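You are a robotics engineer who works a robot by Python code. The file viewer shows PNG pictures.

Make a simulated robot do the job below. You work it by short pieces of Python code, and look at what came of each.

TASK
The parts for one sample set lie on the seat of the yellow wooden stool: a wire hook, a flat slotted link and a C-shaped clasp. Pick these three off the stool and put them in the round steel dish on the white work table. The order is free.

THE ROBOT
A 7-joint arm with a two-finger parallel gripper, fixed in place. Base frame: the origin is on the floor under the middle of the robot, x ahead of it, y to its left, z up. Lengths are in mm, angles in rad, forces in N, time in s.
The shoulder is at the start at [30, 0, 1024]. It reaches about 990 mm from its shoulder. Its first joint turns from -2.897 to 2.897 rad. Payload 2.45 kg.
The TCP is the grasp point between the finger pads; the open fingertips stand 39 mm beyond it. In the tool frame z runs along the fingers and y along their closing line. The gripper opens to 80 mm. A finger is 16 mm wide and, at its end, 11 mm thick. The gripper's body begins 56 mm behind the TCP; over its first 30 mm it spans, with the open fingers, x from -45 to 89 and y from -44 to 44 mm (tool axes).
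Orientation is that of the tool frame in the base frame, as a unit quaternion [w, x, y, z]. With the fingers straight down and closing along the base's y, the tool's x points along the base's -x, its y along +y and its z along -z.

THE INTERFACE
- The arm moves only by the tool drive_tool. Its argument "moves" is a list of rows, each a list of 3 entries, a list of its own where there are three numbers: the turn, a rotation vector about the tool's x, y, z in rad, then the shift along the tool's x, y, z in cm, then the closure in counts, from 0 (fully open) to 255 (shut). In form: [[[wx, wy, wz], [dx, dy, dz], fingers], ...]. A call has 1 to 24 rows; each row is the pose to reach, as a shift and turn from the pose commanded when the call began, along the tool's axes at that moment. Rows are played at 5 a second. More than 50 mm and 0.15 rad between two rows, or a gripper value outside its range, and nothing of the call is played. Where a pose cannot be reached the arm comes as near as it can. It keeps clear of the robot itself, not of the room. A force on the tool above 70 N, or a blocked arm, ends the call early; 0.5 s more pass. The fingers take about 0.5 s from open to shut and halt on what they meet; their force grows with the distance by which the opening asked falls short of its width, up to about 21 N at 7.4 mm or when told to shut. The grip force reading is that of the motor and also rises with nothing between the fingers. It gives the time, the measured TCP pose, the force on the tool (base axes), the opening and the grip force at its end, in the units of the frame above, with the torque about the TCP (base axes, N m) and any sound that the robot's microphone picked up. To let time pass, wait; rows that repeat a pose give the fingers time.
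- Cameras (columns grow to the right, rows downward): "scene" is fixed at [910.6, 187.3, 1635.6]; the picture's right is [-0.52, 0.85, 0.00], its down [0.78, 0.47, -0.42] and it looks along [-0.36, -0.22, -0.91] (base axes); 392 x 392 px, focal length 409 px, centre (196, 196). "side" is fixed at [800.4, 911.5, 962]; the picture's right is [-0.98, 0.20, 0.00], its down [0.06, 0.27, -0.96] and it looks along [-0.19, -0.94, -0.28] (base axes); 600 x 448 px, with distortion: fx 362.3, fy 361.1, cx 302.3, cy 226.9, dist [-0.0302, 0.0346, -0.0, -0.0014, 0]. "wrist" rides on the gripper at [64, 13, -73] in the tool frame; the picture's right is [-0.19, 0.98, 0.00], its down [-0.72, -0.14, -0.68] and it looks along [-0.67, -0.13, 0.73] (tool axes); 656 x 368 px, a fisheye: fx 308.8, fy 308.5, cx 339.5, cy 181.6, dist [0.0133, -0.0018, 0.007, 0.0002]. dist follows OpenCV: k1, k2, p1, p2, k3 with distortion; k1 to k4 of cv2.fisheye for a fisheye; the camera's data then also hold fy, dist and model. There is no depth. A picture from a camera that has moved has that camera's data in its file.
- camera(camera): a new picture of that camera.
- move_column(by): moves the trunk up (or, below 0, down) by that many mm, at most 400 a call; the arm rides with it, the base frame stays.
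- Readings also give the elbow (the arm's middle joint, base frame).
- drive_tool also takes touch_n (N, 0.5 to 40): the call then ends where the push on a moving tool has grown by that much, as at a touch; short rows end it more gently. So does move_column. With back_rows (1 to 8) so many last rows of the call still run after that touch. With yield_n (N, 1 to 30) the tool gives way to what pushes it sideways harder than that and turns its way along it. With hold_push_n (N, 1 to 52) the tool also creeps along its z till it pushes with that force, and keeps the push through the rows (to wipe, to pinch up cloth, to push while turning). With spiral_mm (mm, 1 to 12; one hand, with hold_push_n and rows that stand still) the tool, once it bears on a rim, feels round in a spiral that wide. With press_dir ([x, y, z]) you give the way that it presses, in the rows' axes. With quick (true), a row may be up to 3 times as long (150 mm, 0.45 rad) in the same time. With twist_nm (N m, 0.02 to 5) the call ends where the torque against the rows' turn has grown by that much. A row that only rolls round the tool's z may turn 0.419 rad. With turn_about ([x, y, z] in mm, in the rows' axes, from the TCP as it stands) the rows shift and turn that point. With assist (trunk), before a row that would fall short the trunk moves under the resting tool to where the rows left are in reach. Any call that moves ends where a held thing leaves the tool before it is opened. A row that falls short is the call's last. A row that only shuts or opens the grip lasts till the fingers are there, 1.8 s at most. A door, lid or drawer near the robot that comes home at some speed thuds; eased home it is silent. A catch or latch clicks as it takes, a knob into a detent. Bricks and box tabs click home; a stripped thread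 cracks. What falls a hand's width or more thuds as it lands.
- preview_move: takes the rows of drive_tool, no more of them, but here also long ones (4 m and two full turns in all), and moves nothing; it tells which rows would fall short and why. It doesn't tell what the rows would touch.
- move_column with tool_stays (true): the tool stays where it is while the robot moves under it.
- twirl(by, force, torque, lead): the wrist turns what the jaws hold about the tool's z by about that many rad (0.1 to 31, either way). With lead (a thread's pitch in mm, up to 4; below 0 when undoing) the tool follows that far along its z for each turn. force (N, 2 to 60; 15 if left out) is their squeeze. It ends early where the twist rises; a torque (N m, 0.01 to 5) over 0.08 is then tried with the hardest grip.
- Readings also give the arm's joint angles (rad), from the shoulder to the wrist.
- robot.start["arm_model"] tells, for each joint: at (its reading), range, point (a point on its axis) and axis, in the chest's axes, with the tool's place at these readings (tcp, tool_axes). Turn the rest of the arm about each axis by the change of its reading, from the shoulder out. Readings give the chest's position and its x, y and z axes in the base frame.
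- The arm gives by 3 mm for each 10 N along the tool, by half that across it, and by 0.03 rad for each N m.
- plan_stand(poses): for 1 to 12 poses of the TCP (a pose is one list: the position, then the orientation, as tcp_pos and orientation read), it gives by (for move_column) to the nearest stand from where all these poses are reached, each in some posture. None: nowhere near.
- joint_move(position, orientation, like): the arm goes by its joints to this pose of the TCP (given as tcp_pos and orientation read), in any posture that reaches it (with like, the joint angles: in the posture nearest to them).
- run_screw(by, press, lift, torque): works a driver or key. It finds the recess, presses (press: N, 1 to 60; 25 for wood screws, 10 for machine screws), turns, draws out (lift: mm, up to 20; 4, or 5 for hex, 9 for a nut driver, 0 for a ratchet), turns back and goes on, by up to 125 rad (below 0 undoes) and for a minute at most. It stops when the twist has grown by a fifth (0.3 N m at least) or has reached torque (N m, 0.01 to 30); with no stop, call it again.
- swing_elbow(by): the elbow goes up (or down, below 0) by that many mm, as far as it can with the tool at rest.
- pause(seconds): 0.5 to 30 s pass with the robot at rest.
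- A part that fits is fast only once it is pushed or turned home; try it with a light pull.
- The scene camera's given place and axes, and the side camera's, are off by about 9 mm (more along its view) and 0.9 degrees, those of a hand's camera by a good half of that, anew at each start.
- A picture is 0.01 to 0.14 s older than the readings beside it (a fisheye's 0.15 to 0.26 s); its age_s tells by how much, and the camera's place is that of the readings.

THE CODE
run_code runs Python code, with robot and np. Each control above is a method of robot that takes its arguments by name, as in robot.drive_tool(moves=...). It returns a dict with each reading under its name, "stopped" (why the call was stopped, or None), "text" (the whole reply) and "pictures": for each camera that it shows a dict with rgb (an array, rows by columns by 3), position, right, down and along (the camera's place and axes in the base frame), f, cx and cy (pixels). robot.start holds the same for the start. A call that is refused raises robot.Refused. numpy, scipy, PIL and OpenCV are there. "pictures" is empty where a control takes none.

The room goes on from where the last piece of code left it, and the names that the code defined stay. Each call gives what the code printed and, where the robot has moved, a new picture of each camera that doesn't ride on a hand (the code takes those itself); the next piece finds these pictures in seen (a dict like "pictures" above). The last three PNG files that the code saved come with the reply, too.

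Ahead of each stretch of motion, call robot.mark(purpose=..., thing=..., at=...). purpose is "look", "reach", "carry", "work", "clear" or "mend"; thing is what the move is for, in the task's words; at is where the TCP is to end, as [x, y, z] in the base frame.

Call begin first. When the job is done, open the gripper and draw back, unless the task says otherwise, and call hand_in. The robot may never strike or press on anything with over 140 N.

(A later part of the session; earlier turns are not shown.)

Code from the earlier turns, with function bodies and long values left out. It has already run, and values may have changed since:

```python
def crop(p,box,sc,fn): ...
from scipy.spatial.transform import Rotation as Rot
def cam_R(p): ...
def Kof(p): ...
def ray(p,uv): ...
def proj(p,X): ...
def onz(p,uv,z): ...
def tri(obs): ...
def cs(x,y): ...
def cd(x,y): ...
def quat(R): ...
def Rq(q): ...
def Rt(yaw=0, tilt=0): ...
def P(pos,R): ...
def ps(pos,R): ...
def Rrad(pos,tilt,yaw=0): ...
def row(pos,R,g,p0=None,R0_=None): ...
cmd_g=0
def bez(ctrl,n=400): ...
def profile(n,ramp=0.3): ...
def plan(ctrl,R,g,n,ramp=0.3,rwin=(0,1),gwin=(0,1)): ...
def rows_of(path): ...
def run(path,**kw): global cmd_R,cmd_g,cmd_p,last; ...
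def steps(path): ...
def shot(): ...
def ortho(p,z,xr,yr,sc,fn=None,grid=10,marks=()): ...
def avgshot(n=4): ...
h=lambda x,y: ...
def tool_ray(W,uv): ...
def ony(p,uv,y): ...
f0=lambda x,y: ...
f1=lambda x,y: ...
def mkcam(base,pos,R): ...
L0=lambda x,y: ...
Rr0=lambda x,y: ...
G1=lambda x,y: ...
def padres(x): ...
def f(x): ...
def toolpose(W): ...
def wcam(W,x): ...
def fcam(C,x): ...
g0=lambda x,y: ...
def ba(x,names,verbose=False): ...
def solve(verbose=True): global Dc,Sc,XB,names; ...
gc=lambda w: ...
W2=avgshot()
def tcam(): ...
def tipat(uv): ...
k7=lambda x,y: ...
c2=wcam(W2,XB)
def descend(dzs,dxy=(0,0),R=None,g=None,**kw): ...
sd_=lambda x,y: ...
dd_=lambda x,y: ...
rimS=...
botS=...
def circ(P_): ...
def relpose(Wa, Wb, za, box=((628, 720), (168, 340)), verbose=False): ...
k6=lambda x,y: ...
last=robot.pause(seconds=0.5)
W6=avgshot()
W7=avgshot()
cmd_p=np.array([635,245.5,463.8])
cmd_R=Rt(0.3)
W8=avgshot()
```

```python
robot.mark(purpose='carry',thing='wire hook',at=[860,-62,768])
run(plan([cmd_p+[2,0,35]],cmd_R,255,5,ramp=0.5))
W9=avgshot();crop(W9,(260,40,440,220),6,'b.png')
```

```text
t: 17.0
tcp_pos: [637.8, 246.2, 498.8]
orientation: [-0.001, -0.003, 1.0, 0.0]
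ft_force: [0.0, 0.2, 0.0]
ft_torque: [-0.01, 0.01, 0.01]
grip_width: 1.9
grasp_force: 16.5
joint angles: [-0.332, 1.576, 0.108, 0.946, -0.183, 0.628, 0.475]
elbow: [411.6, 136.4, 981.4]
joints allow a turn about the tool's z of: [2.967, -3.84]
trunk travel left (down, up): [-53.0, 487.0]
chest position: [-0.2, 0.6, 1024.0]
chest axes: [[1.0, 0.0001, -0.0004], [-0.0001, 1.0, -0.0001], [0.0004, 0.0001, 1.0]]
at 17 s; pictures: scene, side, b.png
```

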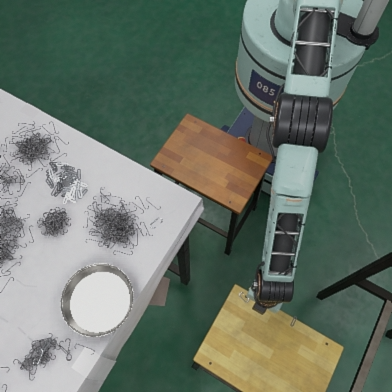

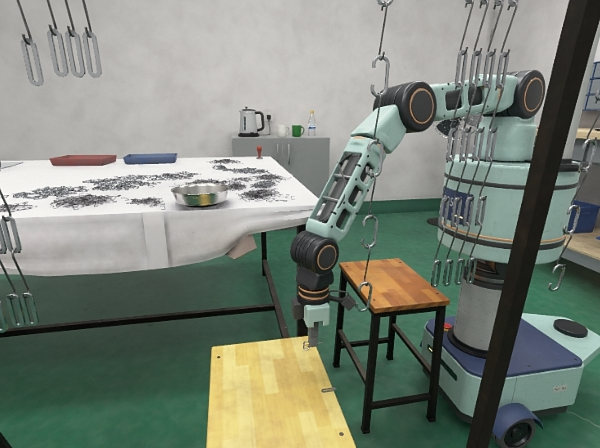

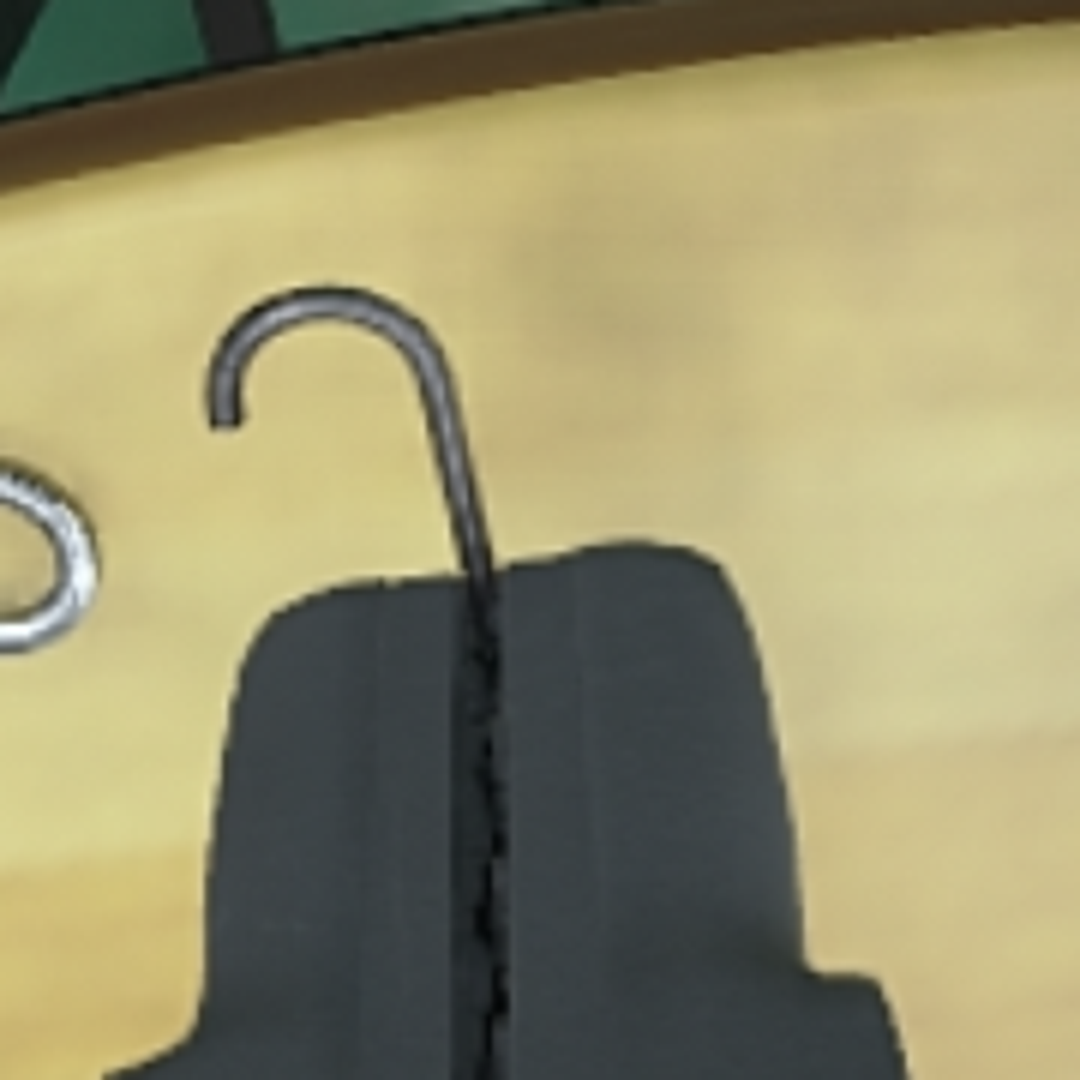

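```python
path=plan([[645,245,780],[740,170,920],[842,-75,915],[843,-76,810]],Rt(0,23),255,22,ramp=0.3,rwin=(0.15,0.9))
print(steps(path));print(np.array([p for p,_,_ in path]).round())
pv=robot.preview_move(moves=rows_of(path+[(np.array([848,-76,768.]),Rt(0,23),255)]))['text'];print(pv)
if 'every row' in pv and steps(path).max()<50 and all(p[2]>800 for p,_,_ in path if p[1]<110):
    robot.mark(purpose='carry',thing='wire hook',at=[848,-76,768])
    run(path);W10=avgshot();crop(W10,(0,0,656,368),2,'a.png')
```

```text
[ 4.63 13.54 21.67 28.59 33.9  37.29 38.6  38.67 38.67 38.66 38.65 38.65
 38.65 38.65 38.65 38.56 37.2  33.76 28.38 21.46 13.4   4.53]
[[637. 245. 502.]
 [638. 245. 516.]
 [639. 245. 537.]
 [641. 243. 566.]
 [645. 241. 599.]
 [650. 236. 636.]
 [658. 229. 673.]
 [667. 219. 709.]
 [679. 206. 744.]
 [692. 189. 776.]
 [707. 169. 805.]
 [724. 145. 830.]
 [742. 117. 850.]
 [760.  86. 865.]
 [779.  54. 875.]
 [797.  20. 878.]
 [814. -13. 874.]
 [827. -42. 863.]
 [837. -63. 846.]
 [842. -73. 828.]
 [843. -76. 815.]
 [843. -76. 810.]]
every row is in reach
t: 21.9
tcp_pos: [843.4, -77.5, 812.5]
orientation: [0.199, -0.002, 0.98, 0.001]
ft_force: [-0.7, -0.4, 0.6]
ft_torque: [-0.01, 0.03, 0.01]
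grip_width: 1.9
grasp_force: 16.8
joint angles: [0.178, 1.182, 0.173, 0.894, -0.162, 0.677, -0.042]
elbow: [417.2, -62.8, 1140.5]
joints allow a turn about the tool's z of: [3.491, -3.316]
trunk travel left (down, up): [-53.0, 487.0]
chest position: [-0.1, 0.5, 1024.0]
chest axes: [[1.0, 0.0, -0.0004], [0.0, 1.0, 0.0], [0.0004, 0.0, 1.0]]
at 22 s; pictures: scene, side, a.png
```

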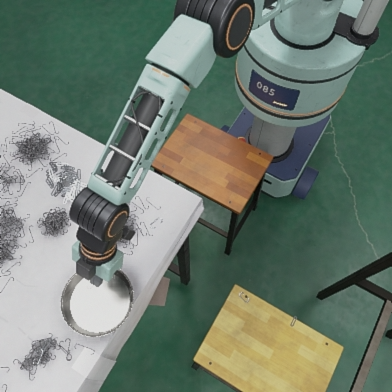

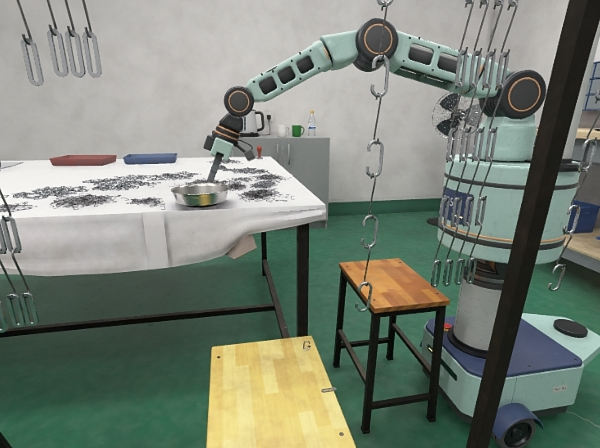

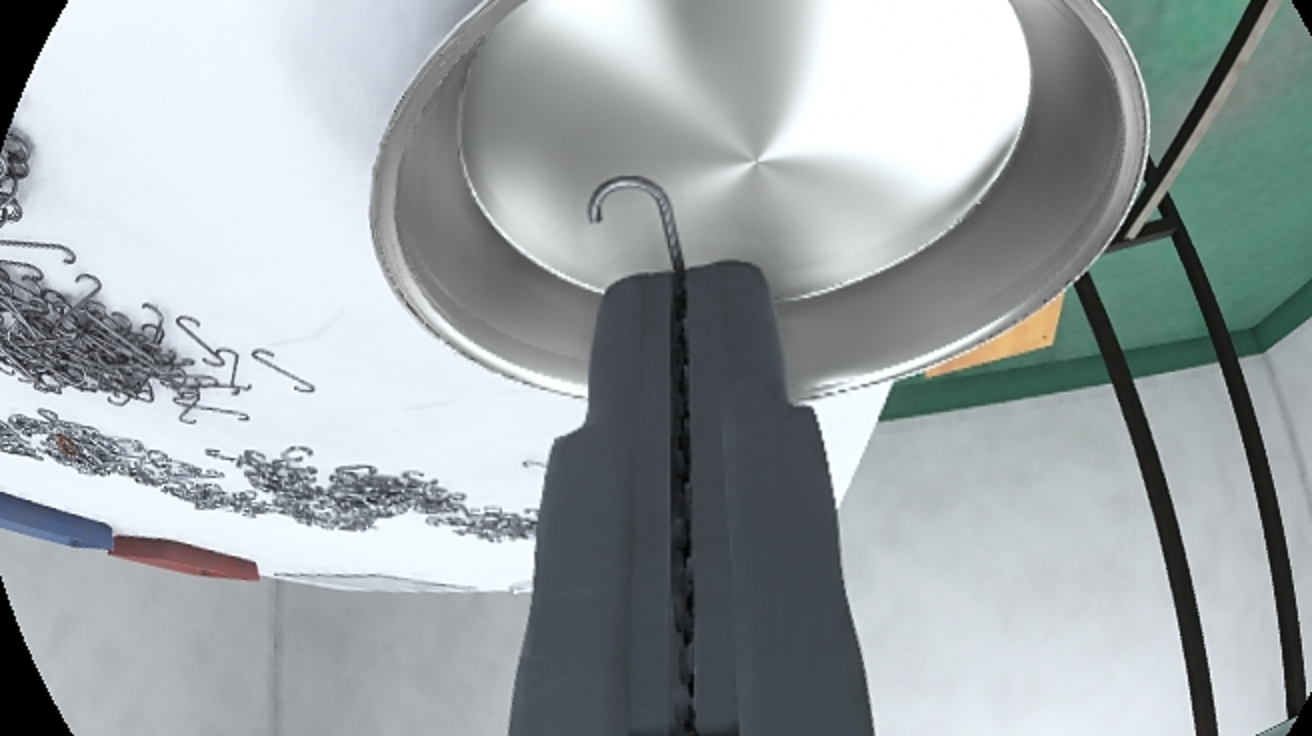

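```python
c=wcam(W10,XB);print(toolpose(W10)[0])
bw=[h(*q) for q in [(462,130),(480,205),(540,265),(600,293),(790,299),(900,264),(990,187),(1030,80),(1012,5),(490,35)]]
rw=[h(*q) for q in [(370,215),(400,305),(480,365),(580,399),(820,398),(950,360),(1080,280),(1149,120),(1105,8),(420,72)]]
for z in (738,742,746): print(z,onz(c,h(756,162),z),circ(onz(c,bw,z)),circ(onz(Sc,botS,z)))
for z in (776,780,784): print(z,circ(onz(c,rw,z)),circ(onz(Sc,rimS,z)))
crop(seen['side'],(160,90,300,220),8,'b.png')
```

```text
[842.75 -77.68 811.79]
738 [886.76 -61.79 738.  ] (array([888.1 , -61.86]), np.float64(72.09725129290229)) (array([873.4 , -65.69]), np.float64(64.28691888221532))
742 [882.31 -62.06 742.  ] (array([883.6 , -62.14]), np.float64(69.34273768620228)) (array([873.56, -64.55]), np.float64(64.000368251027))
746 [877.86 -62.34 746.  ] (array([879.1 , -62.41]), np.float64(66.5882240795023)) (array([873.73, -63.41]), np.float64(63.713817619839524))
776 (array([879.62, -61.69]), np.float64(79.96341227913278)) (array([873.4 , -62.27]), np.float64(75.13510910074335))
780 (array([873.06, -62.13]), np.float64(75.16778156549346)) (array([873.57, -61.09]), np.float64(74.78539543083097))
784 (array([866.5 , -62.57]), np.float64(70.37215085186352)) (array([873.74, -59.92]), np.float64(74.43568176092789))
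at 22 s; pictures: b.png
```

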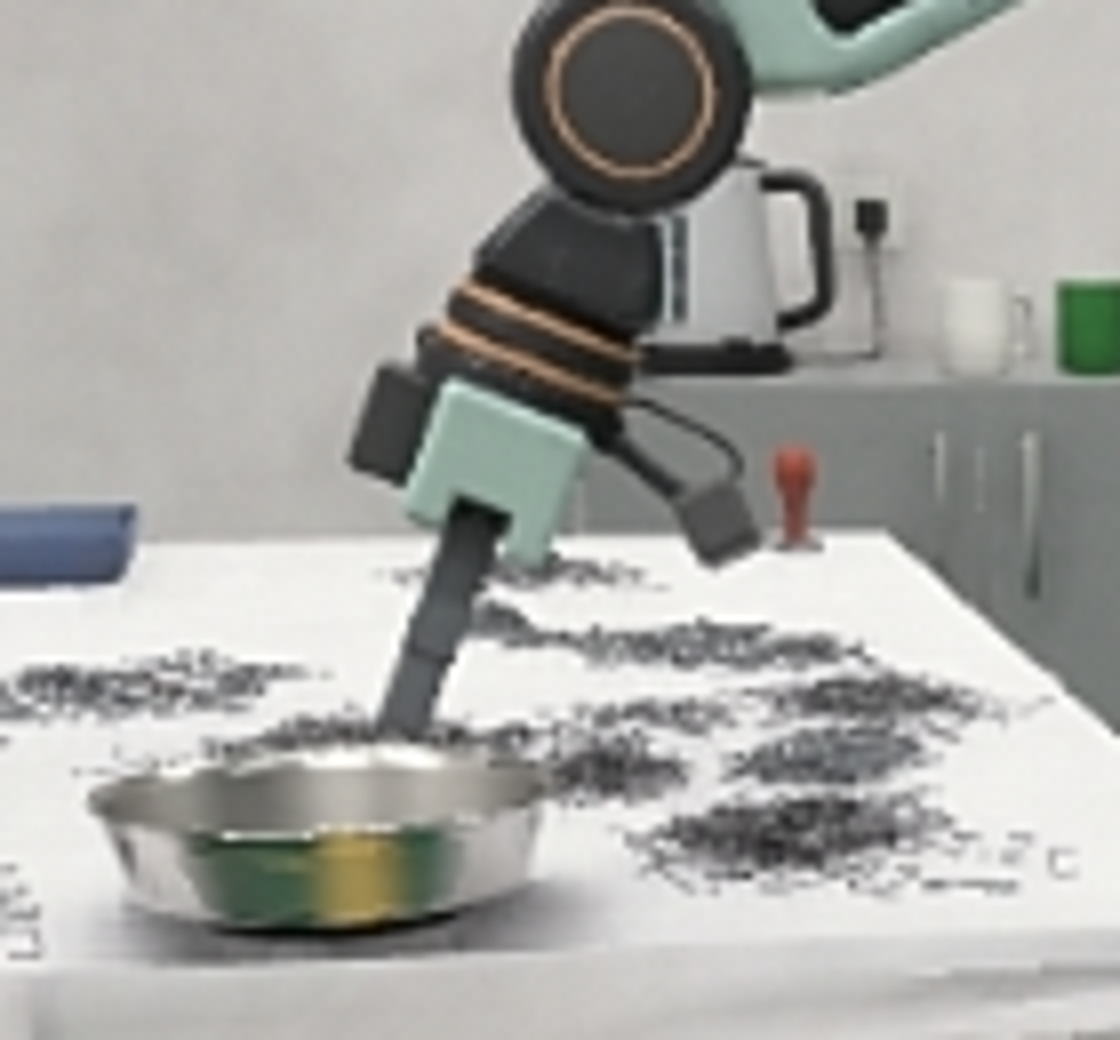

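```python
tgt=np.array([849,-84,772.])
path=plan([[846,-82,795],tgt],cmd_R,255,7,ramp=0.5)
print(robot.preview_move(moves=rows_of(path))['text'])
robot.mark(purpose='carry',thing='wire hook',at=tgt.tolist())
run(path)
if not last['stopped'] and abs(last['ft_force'][2])<8:
    robot.mark(purpose='clear',thing='wire hook',at=tgt.tolist())
    run([(cmd_p,cmd_R,gc(12))])
W11=avgshot();crop(W11,(0,0,656,368),2,'a.png')
def ortho_r(c,z,ctr,yaw,hx,hy,sc,fn,grid=5):
    Rz=Rot.from_euler('z',yaw,degrees=True).as_matrix()
    c2_=mkcam(c,Rz.T@(c['position']-np.r_[ctr[:2],0]),Rz.T@cam_R(c));return ortho(c2_,z,(-hx,hx),(-hy,hy),sc,fn,grid)
ortho_r(wcam(W2,XB),448.2,[643,199.5],-16,18,26,22,'c.png');
```

```text
every row is in reach
t: 23.6
tcp_pos: [850.5, -83.4, 775.2]
orientation: [0.199, -0.002, 0.98, 0.001]
ft_force: [-0.1, 0.5, 2.1]
ft_torque: [0.02, 0.04, 0.01]
grip_width: 1.9
grasp_force: 16.8
joint angles: [0.178, 1.271, 0.173, 0.81, -0.161, 0.672, -0.058]
elbow: [422.4, -61.7, 1107.3]
joints allow a turn about the tool's z of: [3.491, -3.316]
trunk travel left (down, up): [-53.0, 487.0]
chest position: [-0.5, -0.1, 1024.3]
chest axes: [[1.0, 0.0001, -0.0003], [-0.0001, 1.0, 0.0], [0.0003, 0.0, 1.0]]
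t: 24.4
tcp_pos: [850.5, -83.9, 773.9]
orientation: [0.199, -0.002, 0.98, 0.001]
ft_force: [-1.0, 0.6, 3.0]
mean force: [0.75, 0.58, 2.16]
ft_torque: [0.0, 0.0, 0.0]
grip_width: 11.6
grasp_force: 0.2
joint angles: [0.178, 1.274, 0.173, 0.806, -0.161, 0.674, -0.058]
elbow: [424.3, -63.1, 1107.3]
joints allow a turn about the tool's z of: [3.491, -3.316]
trunk travel left (down, up): [-53.0, 487.0]
chest position: [-0.5, -0.1, 1024.3]
chest axes: [[1.0, 0.0001, -0.0002], [-0.0001, 1.0, 0.0], [0.0002, 0.0, 1.0]]
at 24 s; pictures: scene, side, a.png, c.png
```

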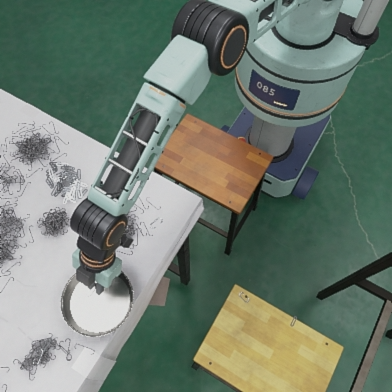

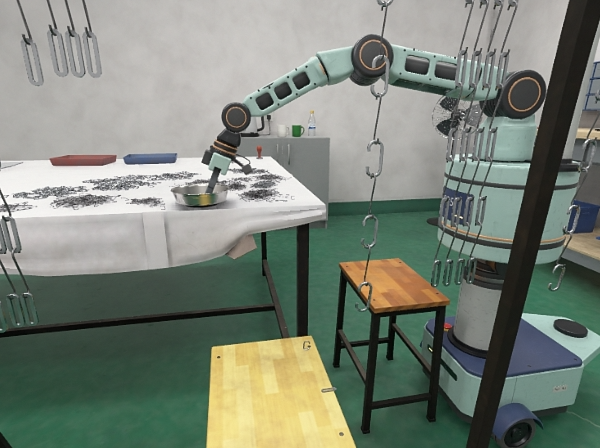

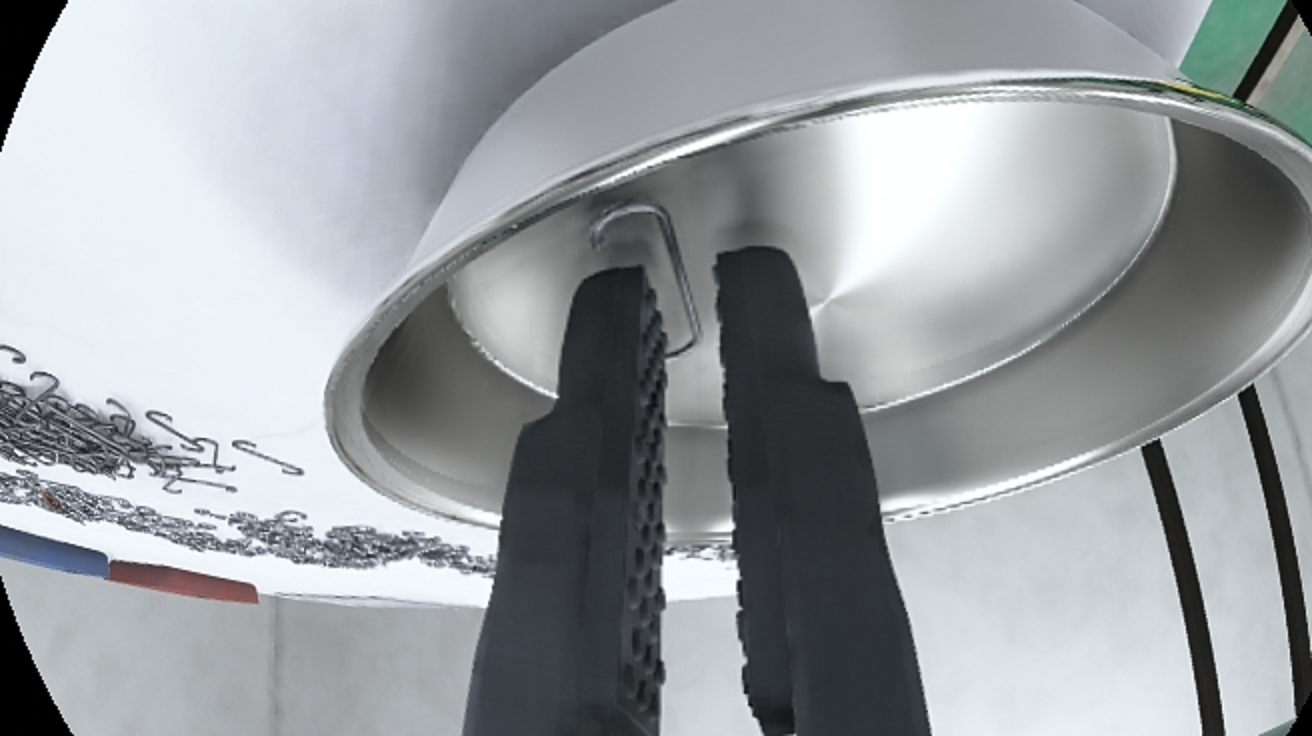

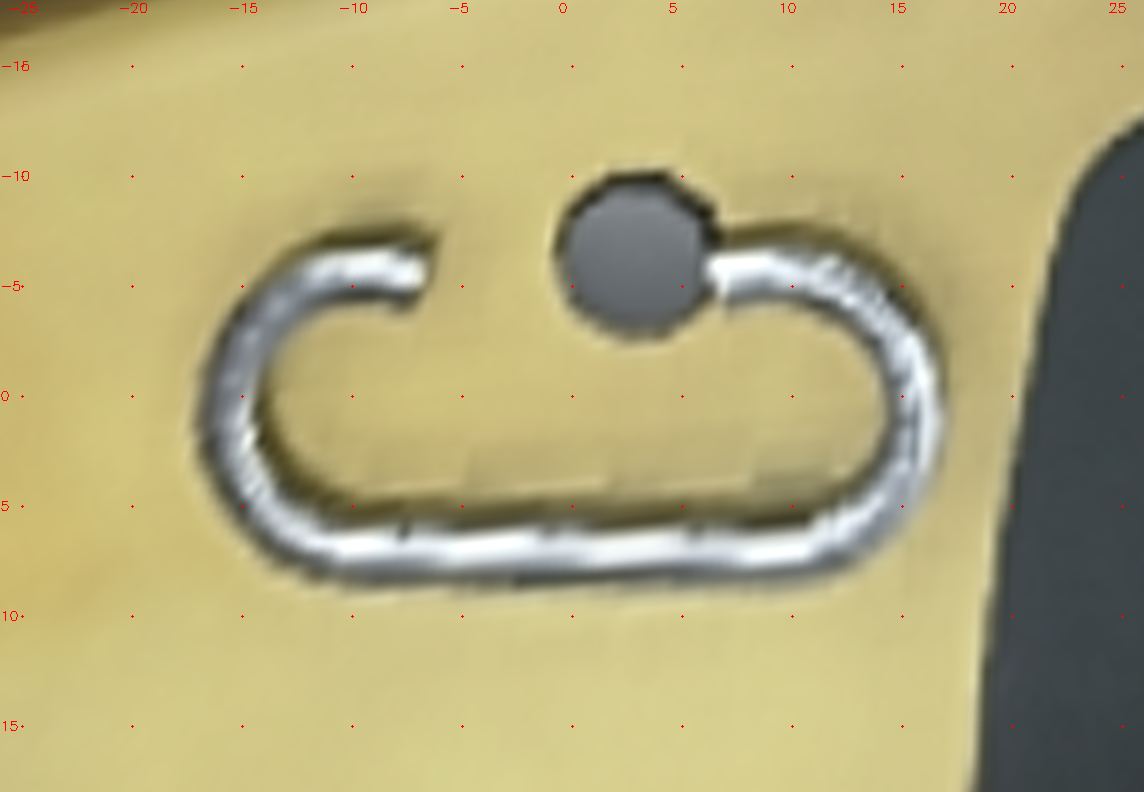

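```python
print('tips',tipat(h(642,265)),tipat(h(718,253)))
path=plan([[842,-86,940],[700,130,950],[641.3,200.2,800],[641.3,200.2,491]],Rt(-15.3),gc(37.3),24,ramp=0.3,rwin=(0.06,0.8),gwin=(0.2,0.55))
print(steps(path));print(np.array([p for p,_,_ in path]).round().tolist())
pv=robot.preview_move(moves=rows_of(path))['text'];print(pv)
if 'every row' in pv and steps(path).max()<50 and all(p[2]>810 for p,_,_ in path if -60<p[1]<100):
    robot.mark(purpose='reach',thing='C-shaped clasp',at=[641.3,200.2,474])
    run(path);W12=avgshot();crop(W12,(220,40,470,200),5,'a.png');print(toolpose(W12)[0],relpose(W2,W12,448.9))
```

```text
tips [ 6.95 -5.58 17.15] [ 6.95  5.45 17.06]
[ 4.13 12.08 19.45 25.87 31.06 34.79 36.9  37.42 37.44 37.45 37.46 37.47
 37.48 37.49 37.5  37.51 37.51 37.   34.88 31.11 25.86 19.38 11.99  4.03]
[[849.0, -84.0, 776.0], [848.0, -83.0, 788.0], [845.0, -80.0, 807.0], [839.0, -73.0, 831.0], [827.0, -57.0, 855.0], [810.0, -34.0, 876.0], [790.0, -6.0, 888.0], [769.0, 25.0, 891.0], [748.0, 55.0, 885.0], [727.0, 83.0, 871.0], [709.0, 109.0, 851.0], [693.0, 131.0, 825.0], [680.0, 149.0, 795.0], [669.0, 163.0, 762.0], [661.0, 175.0, 727.0], [654.0, 184.0, 691.0], [649.0, 190.0, 654.0], [646.0, 195.0, 618.0], [644.0, 197.0, 583.0], [642.0, 199.0, 552.0], [642.0, 200.0, 526.0], [641.0, 200.0, 507.0], [641.0, 200.0, 495.0], [641.0, 200.0, 491.0]]
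every row is in reach
t: 29.8
tcp_pos: [641.5, 199.0, 491.9]
orientation: [-0.001, 0.132, 0.991, -0.001]
ft_force: [0.0, -0.6, 1.1]
ft_torque: [0.0, 0.0, -0.03]
grip_width: 36.9
grasp_force: 0.1
joint angles: [-0.291, 1.564, 0.045, 1.0, -0.082, 0.583, 0.628]
elbow: [415.5, 117.7, 987.9]
joints allow a turn about the tool's z of: [2.793, -4.014]
trunk travel left (down, up): [-53.0, 487.0]
chest position: [-0.3, -0.0, 1023.9]
chest axes: [[1.0, 0.0001, -0.0004], [-0.0001, 1.0, -0.0001], [0.0004, 0.0001, 1.0]]
[642.13 199.31 490.79] (array([640.85, 200.18, 491.35]), array([ -1.12,  -1.52, -15.53]))
at 30 s; pictures: scene, side, a.png
```

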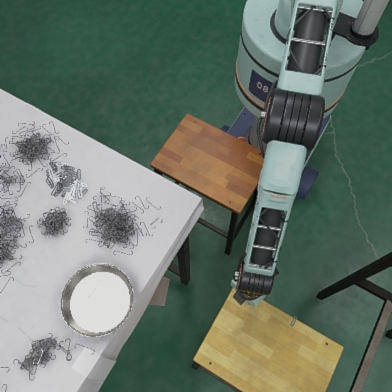

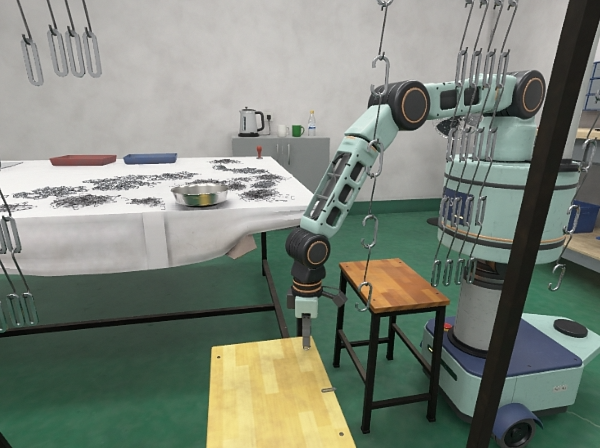

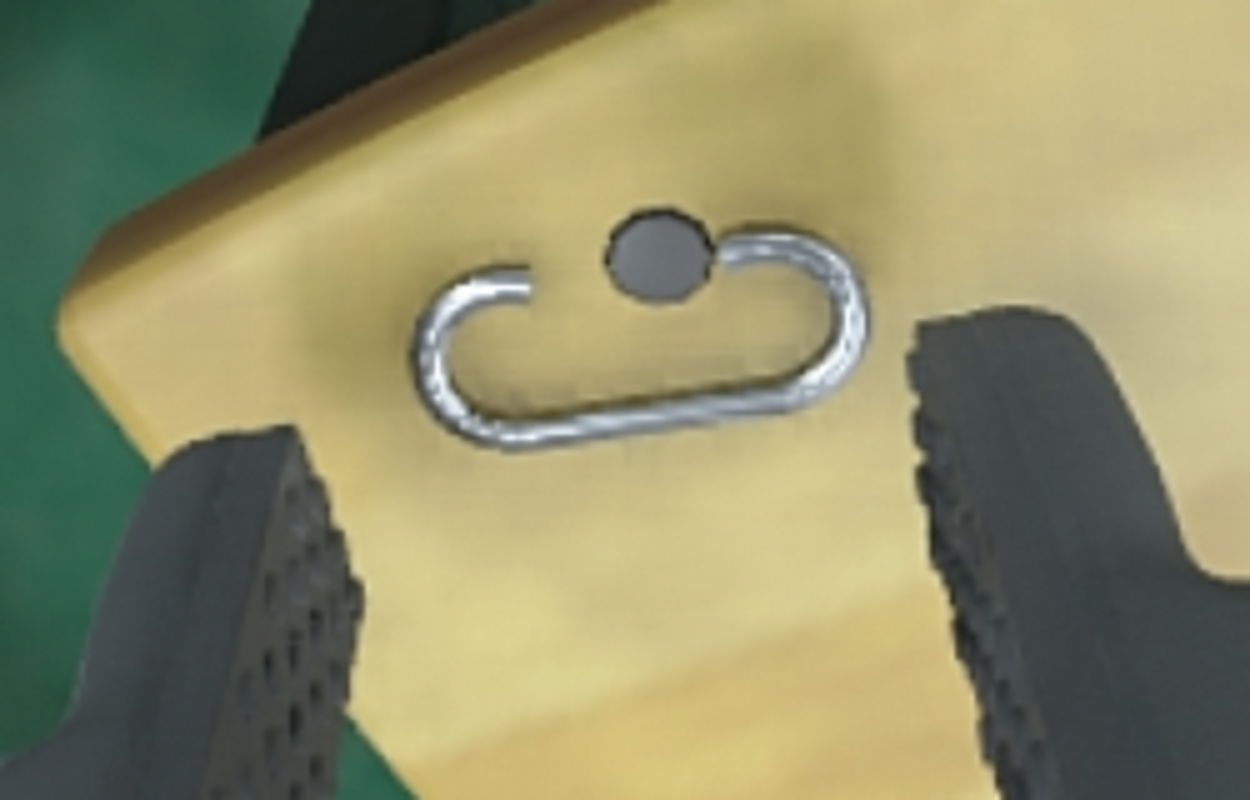

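```python
k5=lambda x,y:(220+x/5-.5,40+y/5-.5)
print('tips',tipat(k5(293,426)),tipat(k5(917,324)))
t,R=toolpose(W12);c=wcam(W12,XB);yaw=np.degrees(np.arctan2(-R[0,1],R[1,1]));print(t,yaw)
for z in (447,449,451): print(z,onz(c,k5(660,256),z),onz(c,k5(52,322),z),np.linalg.norm(onz(c,k5(660,256),z)-onz(c,k5(52,322),z)))
print('ref',np.linalg.norm(onz(c2,h(469.5,292),447.25)-onz(c2,h(262,265),447.25)))
ortho_r(c,450,t,yaw,18,26,22,'c.png');crop(W12,(0,0,656,368),2,'a.png');crop(seen['scene'],(50,250,145,345),8,'b.png')
```

```text
tips [  6.95 -19.89  25.78] [ 6.95 19.65 25.55]
[642.13 199.31 490.79] -15.117977982995383
447 [638.13 204.42 447.  ] [621.69 161.36 447.  ] 46.09434529139667
449 [637.21 204.78 449.  ] [621.1  162.57 449.  ] 45.177427224983106
451 [636.29 205.14 451.  ] [620.51 163.79 451.  ] 44.26050915856962
ref 44.95122835229134
at 30 s; pictures: c.png, a.png, b.png
```

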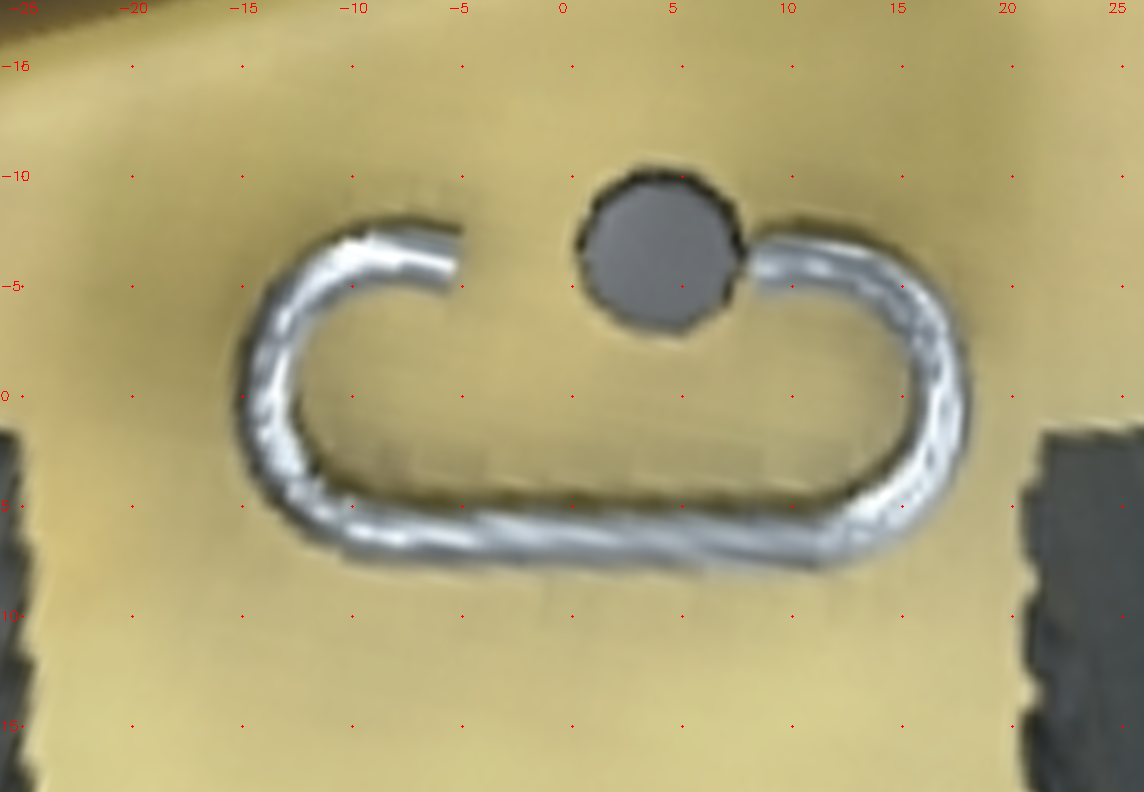

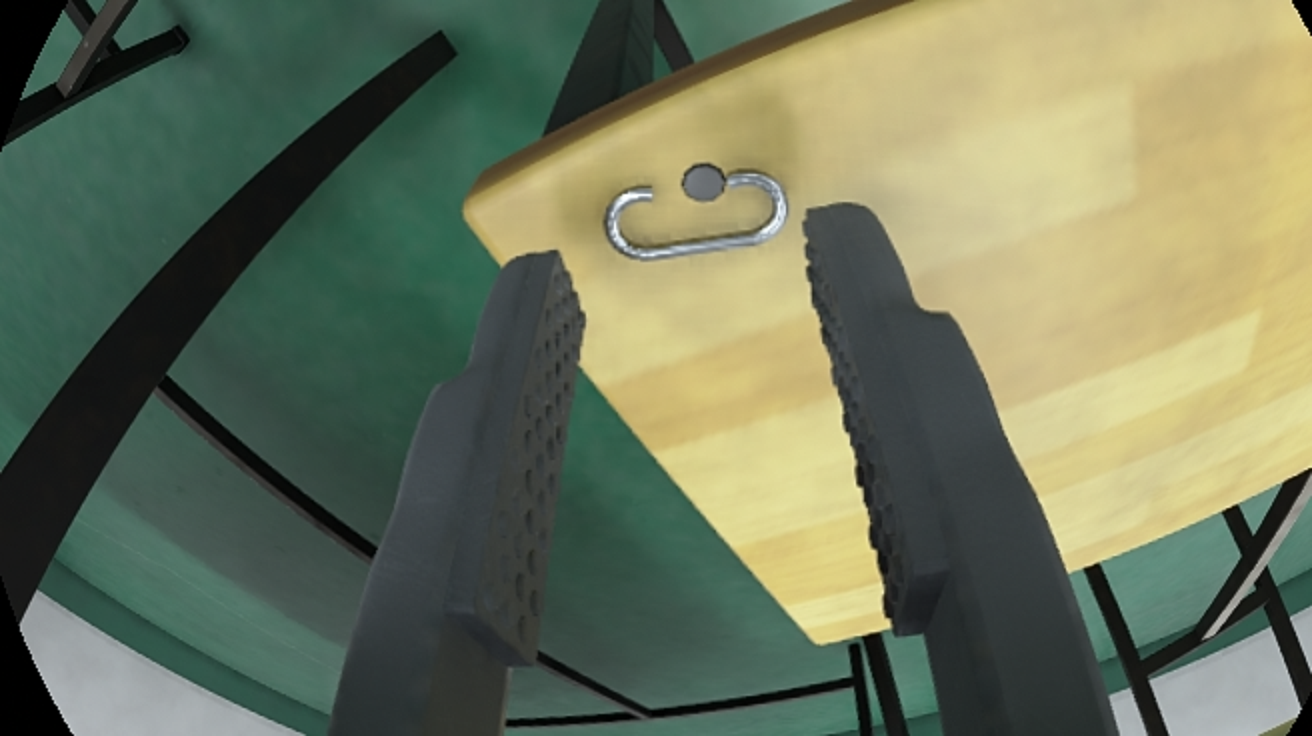

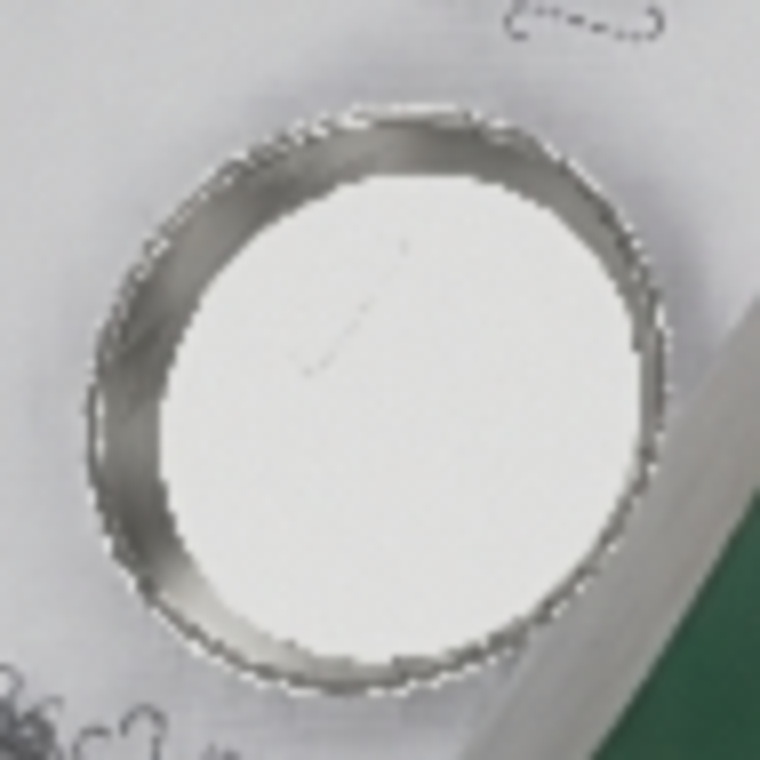

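```python
dxy=(cmd_R[:,1]*1.5)[:2]
descend([3,8,12,14.5,16,17,18,18.8,19.6,20.4],dxy=dxy,touch_n=3)
W13=avgshot();print(toolpose(W13)[0],relpose(W12,W13,448.5));crop(W13,(220,40,470,200),5,'a.png')
```

```text
t: 32.1
tcp_pos: [642.9, 202.7, 475.6]
orientation: [0.0, 0.132, 0.991, 0.0]
ft_force: [-1.0, 0.5, 2.4]
ft_torque: [0.05, 0.03, 0.02]
grip_width: 36.3
grasp_force: 0.0
joint angles: [-0.297, 1.611, 0.045, 0.939, -0.08, 0.593, 0.627]
elbow: [417.5, 120.8, 967.3]
joints allow a turn about the tool's z of: [2.793, -4.014]
trunk travel left (down, up): [-53.0, 487.0]
chest position: [-0.5, -0.1, 1023.9]
chest axes: [[1.0, 0.0001, -0.0002], [-0.0001, 1.0, 0.0], [0.0002, 0.0, 1.0]]
stopped in row 9: the force on the tool changed by as much as was asked; the commanded pose now lies on the row's line, as far along as the tool got
[642.85 201.58 474.99] (array([642.53, 199.87, 477.84]), array([ -0.88,   2.25, -15.05]))
at 32 s; pictures: scene, side, a.png
```

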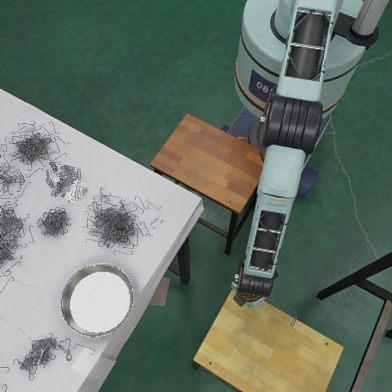

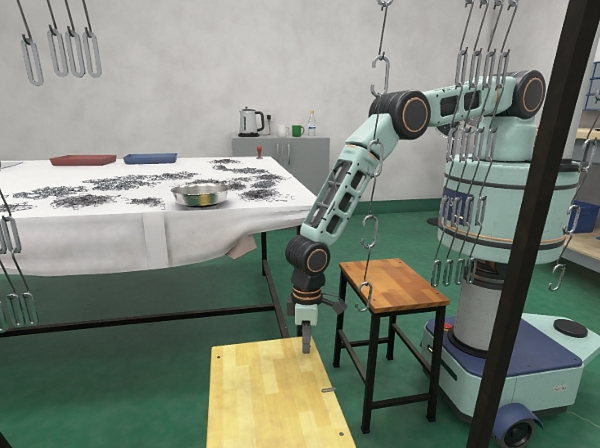

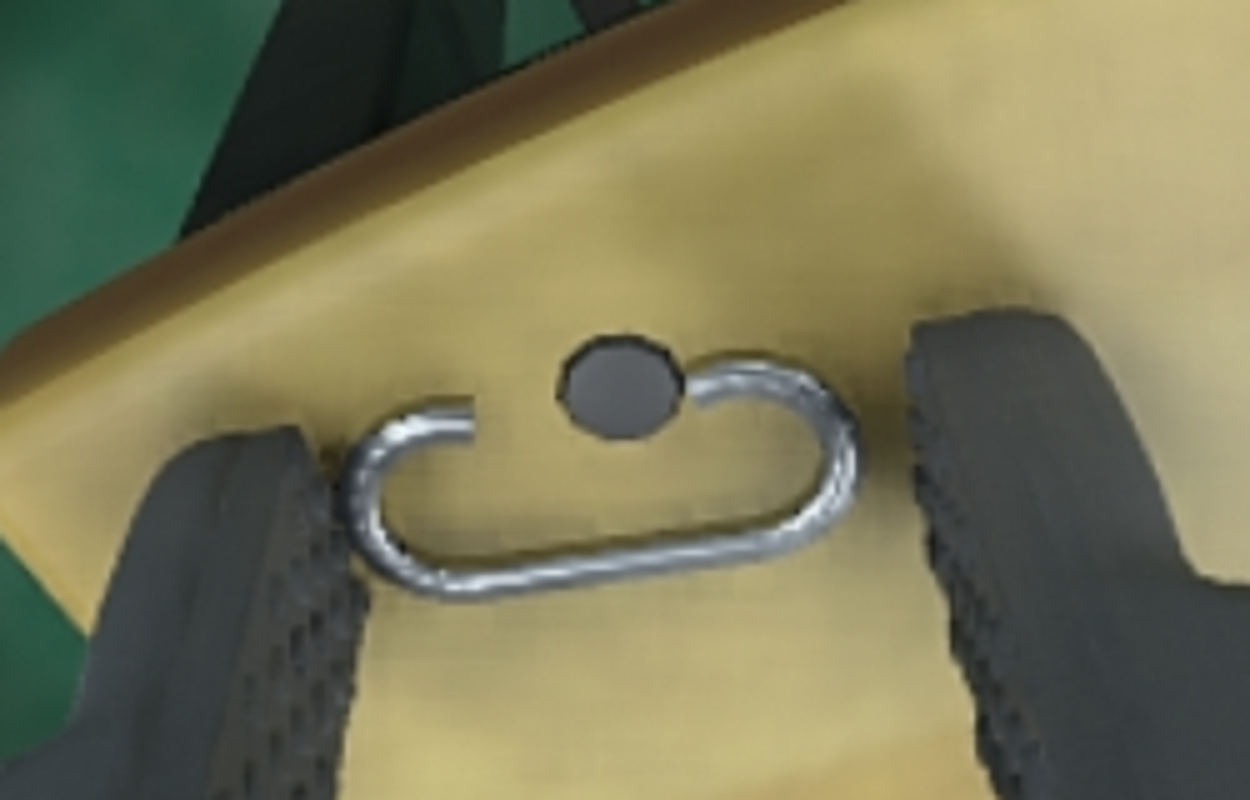

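```python
cmd_p=np.array([641.7,201.6,474.5]);cmd_R=Rt(-15.3)
run([(cmd_p+[0,0,-dz],cmd_R,gc(w)) for dz,w in [(0.9,34),(1.3,34),(1.6,34),(1.6,30),(1.6,30)]])
W14=avgshot();print(toolpose(W14)[0]);crop(W14,(220,40,470,200),5,'a.png')
```

```text
t: 33.2
tcp_pos: [642.3, 201.5, 475.8]
orientation: [-0.001, 0.132, 0.991, -0.001]
ft_force: [-1.8, -0.1, 2.4]
mean force: [0.02, -0.37, 2.53]
ft_torque: [0.0, 0.03, -0.02]
grip_width: 33.3
grasp_force: 6.1
joint angles: [-0.297, 1.616, 0.045, 0.932, -0.08, 0.597, 0.627]
elbow: [415.1, 120.0, 966.4]
joints allow a turn about the tool's z of: [2.793, -4.014]
trunk travel left (down, up): [-53.0, 487.0]
chest position: [-0.5, -0.1, 1023.9]
chest axes: [[1.0, 0.0001, -0.0002], [-0.0001, 1.0, 0.0], [0.0002, 0.0, 1.0]]
[644.1  202.63 474.95]
at 33 s; pictures: scene, side, a.png
```

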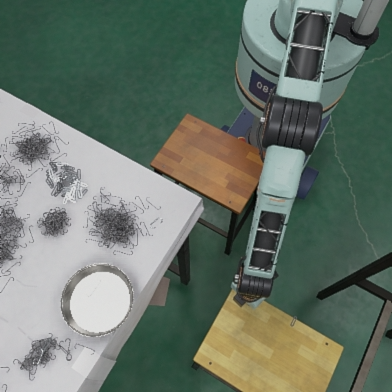

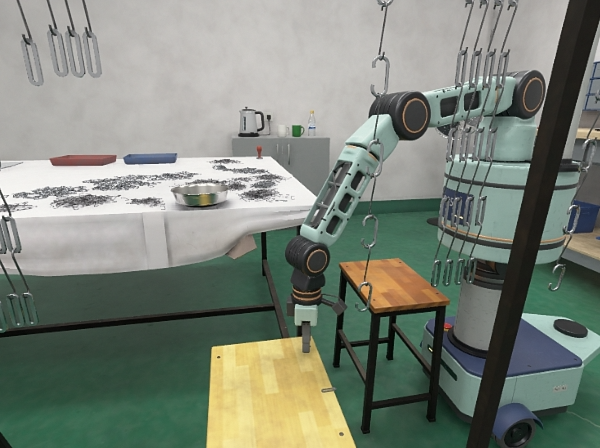

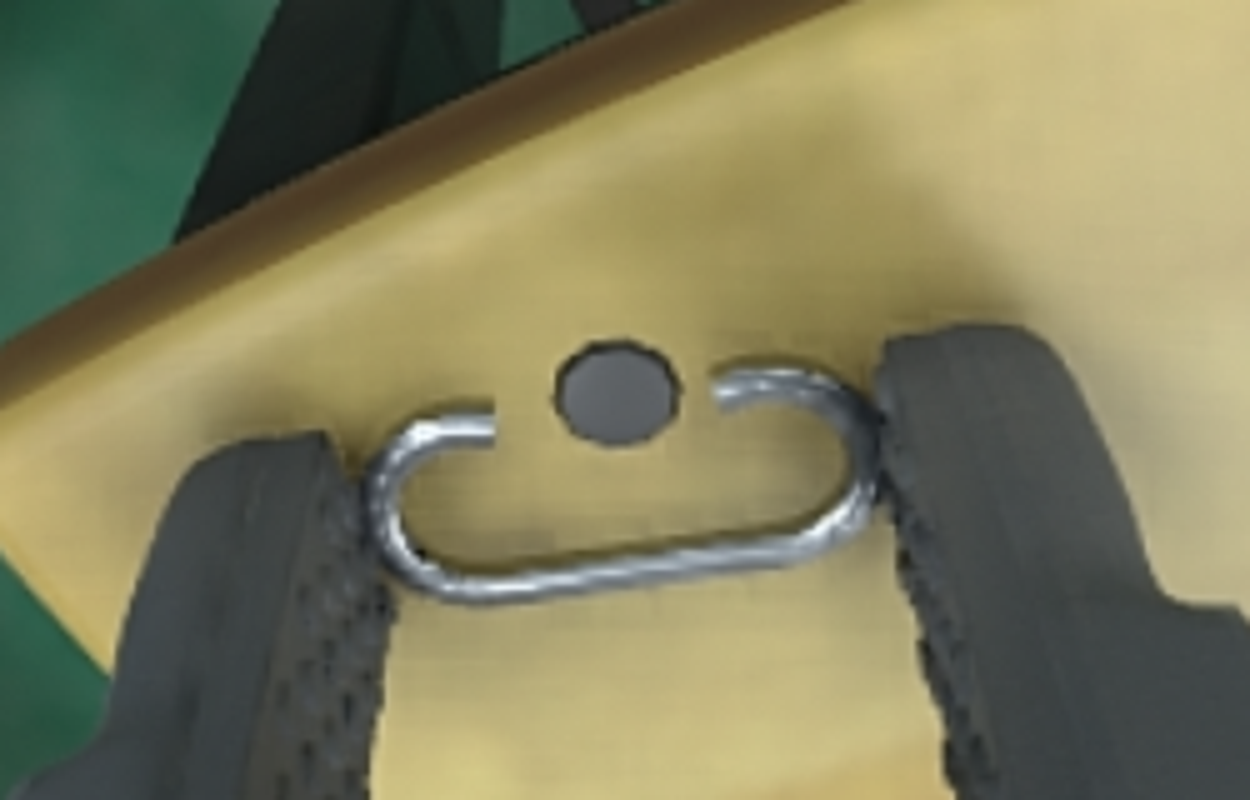

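```python
tgt=np.array([849,-57,785.])
path=plan([[642,202,800],[700,140,950],[842,-62,940],tgt],Rt(0,23),cmd_g,24,ramp=0.38,rwin=(0.2,0.92))
print(steps(path));print(np.array([p for p,_,_ in path]).round().tolist())
pv=robot.preview_move(moves=rows_of(path))['text'];print(pv)
if 'every row' in pv and steps(path).max()<50 and all(p[2]>810 for p,_,_ in path if -45<p[1]<100):
    robot.mark(purpose='carry',thing='C-shaped clasp',at=tgt.tolist())
    run(path);W15=avgshot();crop(W15,(0,0,656,368),2,'a.png')
```

```text
[ 3.5  10.31 16.82 22.83 28.16 32.66 36.19 38.65 39.97 40.24 40.23 40.22
 40.2  40.18 40.16 39.86 38.51 36.03 32.48 28.01 22.71 16.73 10.23  3.42]
[[642.0, 202.0, 476.0], [642.0, 202.0, 487.0], [642.0, 201.0, 504.0], [642.0, 201.0, 526.0], [643.0, 200.0, 554.0], [645.0, 198.0, 587.0], [648.0, 195.0, 623.0], [652.0, 190.0, 661.0], [657.0, 184.0, 700.0], [665.0, 174.0, 738.0], [675.0, 162.0, 775.0], [688.0, 146.0, 810.0], [704.0, 126.0, 841.0], [723.0, 101.0, 866.0], [745.0, 73.0, 884.0], [769.0, 42.0, 892.0], [792.0, 11.0, 890.0], [813.0, -16.0, 878.0], [829.0, -36.0, 859.0], [840.0, -49.0, 836.0], [845.0, -55.0, 815.0], [848.0, -57.0, 799.0], [849.0, -57.0, 788.0], [849.0, -57.0, 785.0]]
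every row is in reach
t: 38.5
tcp_pos: [849.3, -54.9, 786.2]
orientation: [0.199, 0.001, 0.98, 0.0]
ft_force: [0.0, -0.5, 0.9]
ft_torque: [-0.03, -0.02, 0.0]
grip_width: 33.3
grasp_force: 6.4
joint angles: [0.129, 1.236, 0.138, 0.845, -0.14, 0.668, -0.016]
elbow: [422.8, -48.7, 1121.8]
joints allow a turn about the tool's z of: [3.491, -3.316]
trunk travel left (down, up): [-53.0, 487.0]
chest position: [-0.3, -0.1, 1023.9]
chest axes: [[1.0, 0.0, -0.0004], [0.0, 1.0, 0.0], [0.0004, 0.0, 1.0]]
at 39 s; pictures: scene, side, a.png
```

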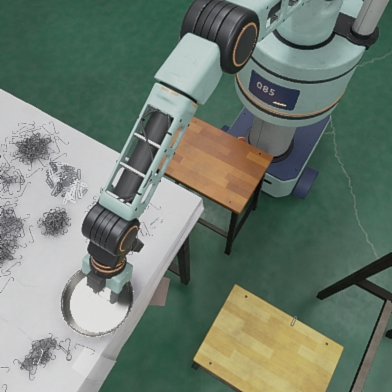

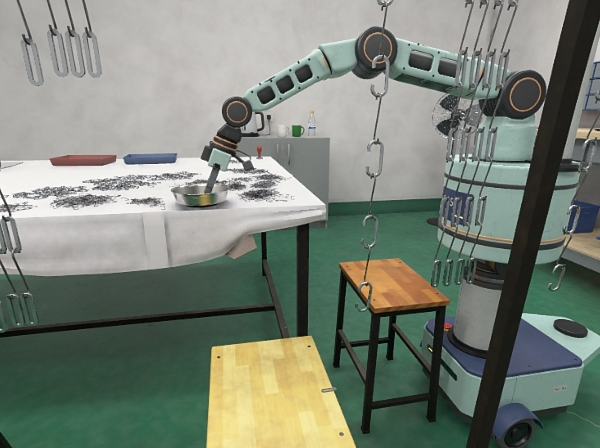

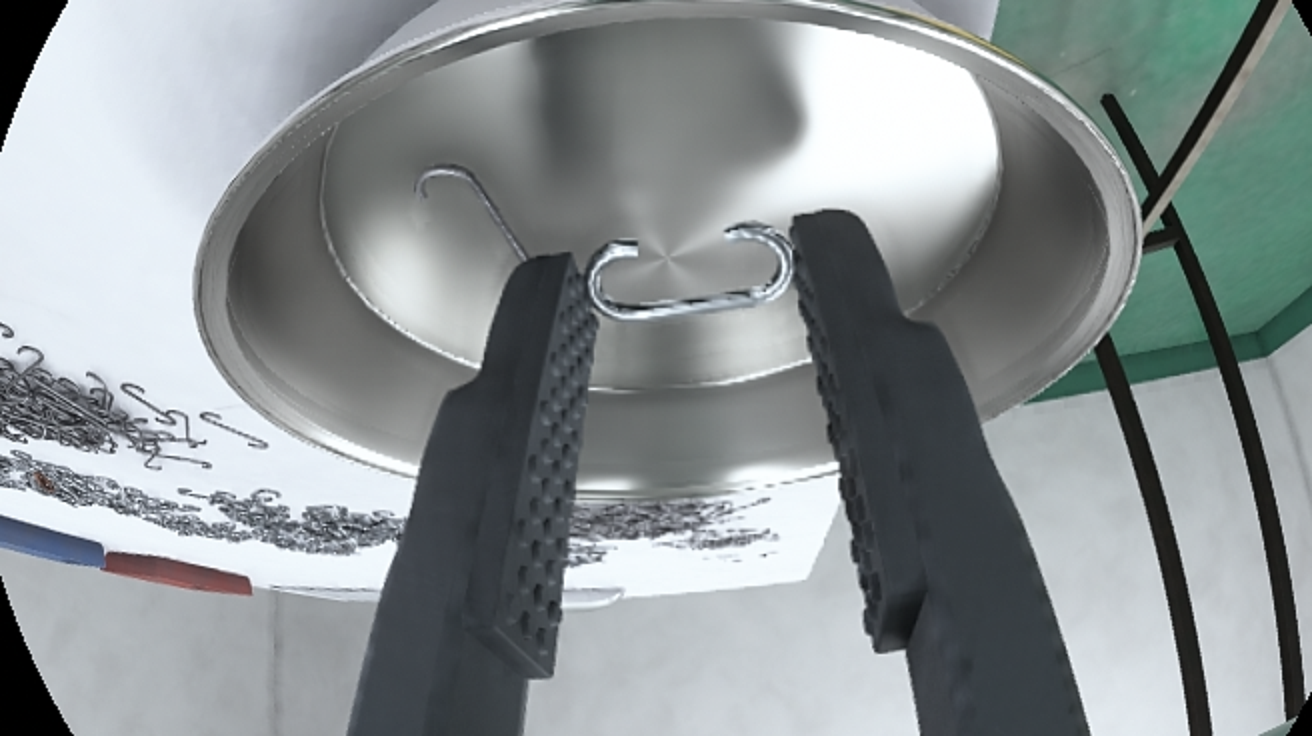

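```python
robot.mark(purpose='clear',thing='C-shaped clasp',at=[849,-57,785])
run([(cmd_p,cmd_R,gc(40))])
W16=avgshot();crop(W16,(0,0,656,368),2,'a.png')
path=plan([[842,-58,940],[700,180,950],[631.5,351.6,800],[631.5,351.6,534]],Rt(0),gc(12.3),22,ramp=0.3,rwin=(0.06,0.8),gwin=(0.2,0.55))
print(steps(path))
print(robot.preview_move(moves=rows_of(path+[(np.array([631.5,351.6,484]),Rt(),200),(np.array([631.5,351.6,464]),Rt(),200)]))['text'])
print('trunk bottom',ony(Dc,(525,263),170),ony(Dc,(440,240),0))
ortho_r(c2,448.7,[632,351],0,20,16,22,'c.png');
```

```text
t: 39.1
tcp_pos: [849.7, -54.9, 786.5]
orientation: [0.199, 0.001, 0.98, 0.0]
ft_force: [0.2, -0.8, -0.5]
mean force: [-0.09, -0.19, 0.13]
ft_torque: [0.01, 0.01, 0.02]
grip_width: 39.4
grasp_force: 0.1
joint angles: [0.129, 1.237, 0.138, 0.841, -0.14, 0.672, -0.017]
elbow: [427.2, -46.9, 1123.4]
joints allow a turn about the tool's z of: [3.491, -3.316]
trunk travel left (down, up): [-53.0, 487.0]
chest position: [-0.3, -0.1, 1023.9]
chest axes: [[1.0, 0.0001, -0.0004], [-0.0001, 1.0, 0.0], [0.0004, 0.0, 1.0]]
[ 5.13 14.99 23.96 31.55 37.42 41.23 42.73 42.84 42.85 42.85 42.86 42.86
 42.86 42.86 42.86 42.77 41.29 37.51 31.62 23.93 14.9   5.02]
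every row is in reach
trunk bottom [ 43.78 170.   595.92] [190.7    0.   612.39]
at 39 s; pictures: scene, side, a.png, c.png
```

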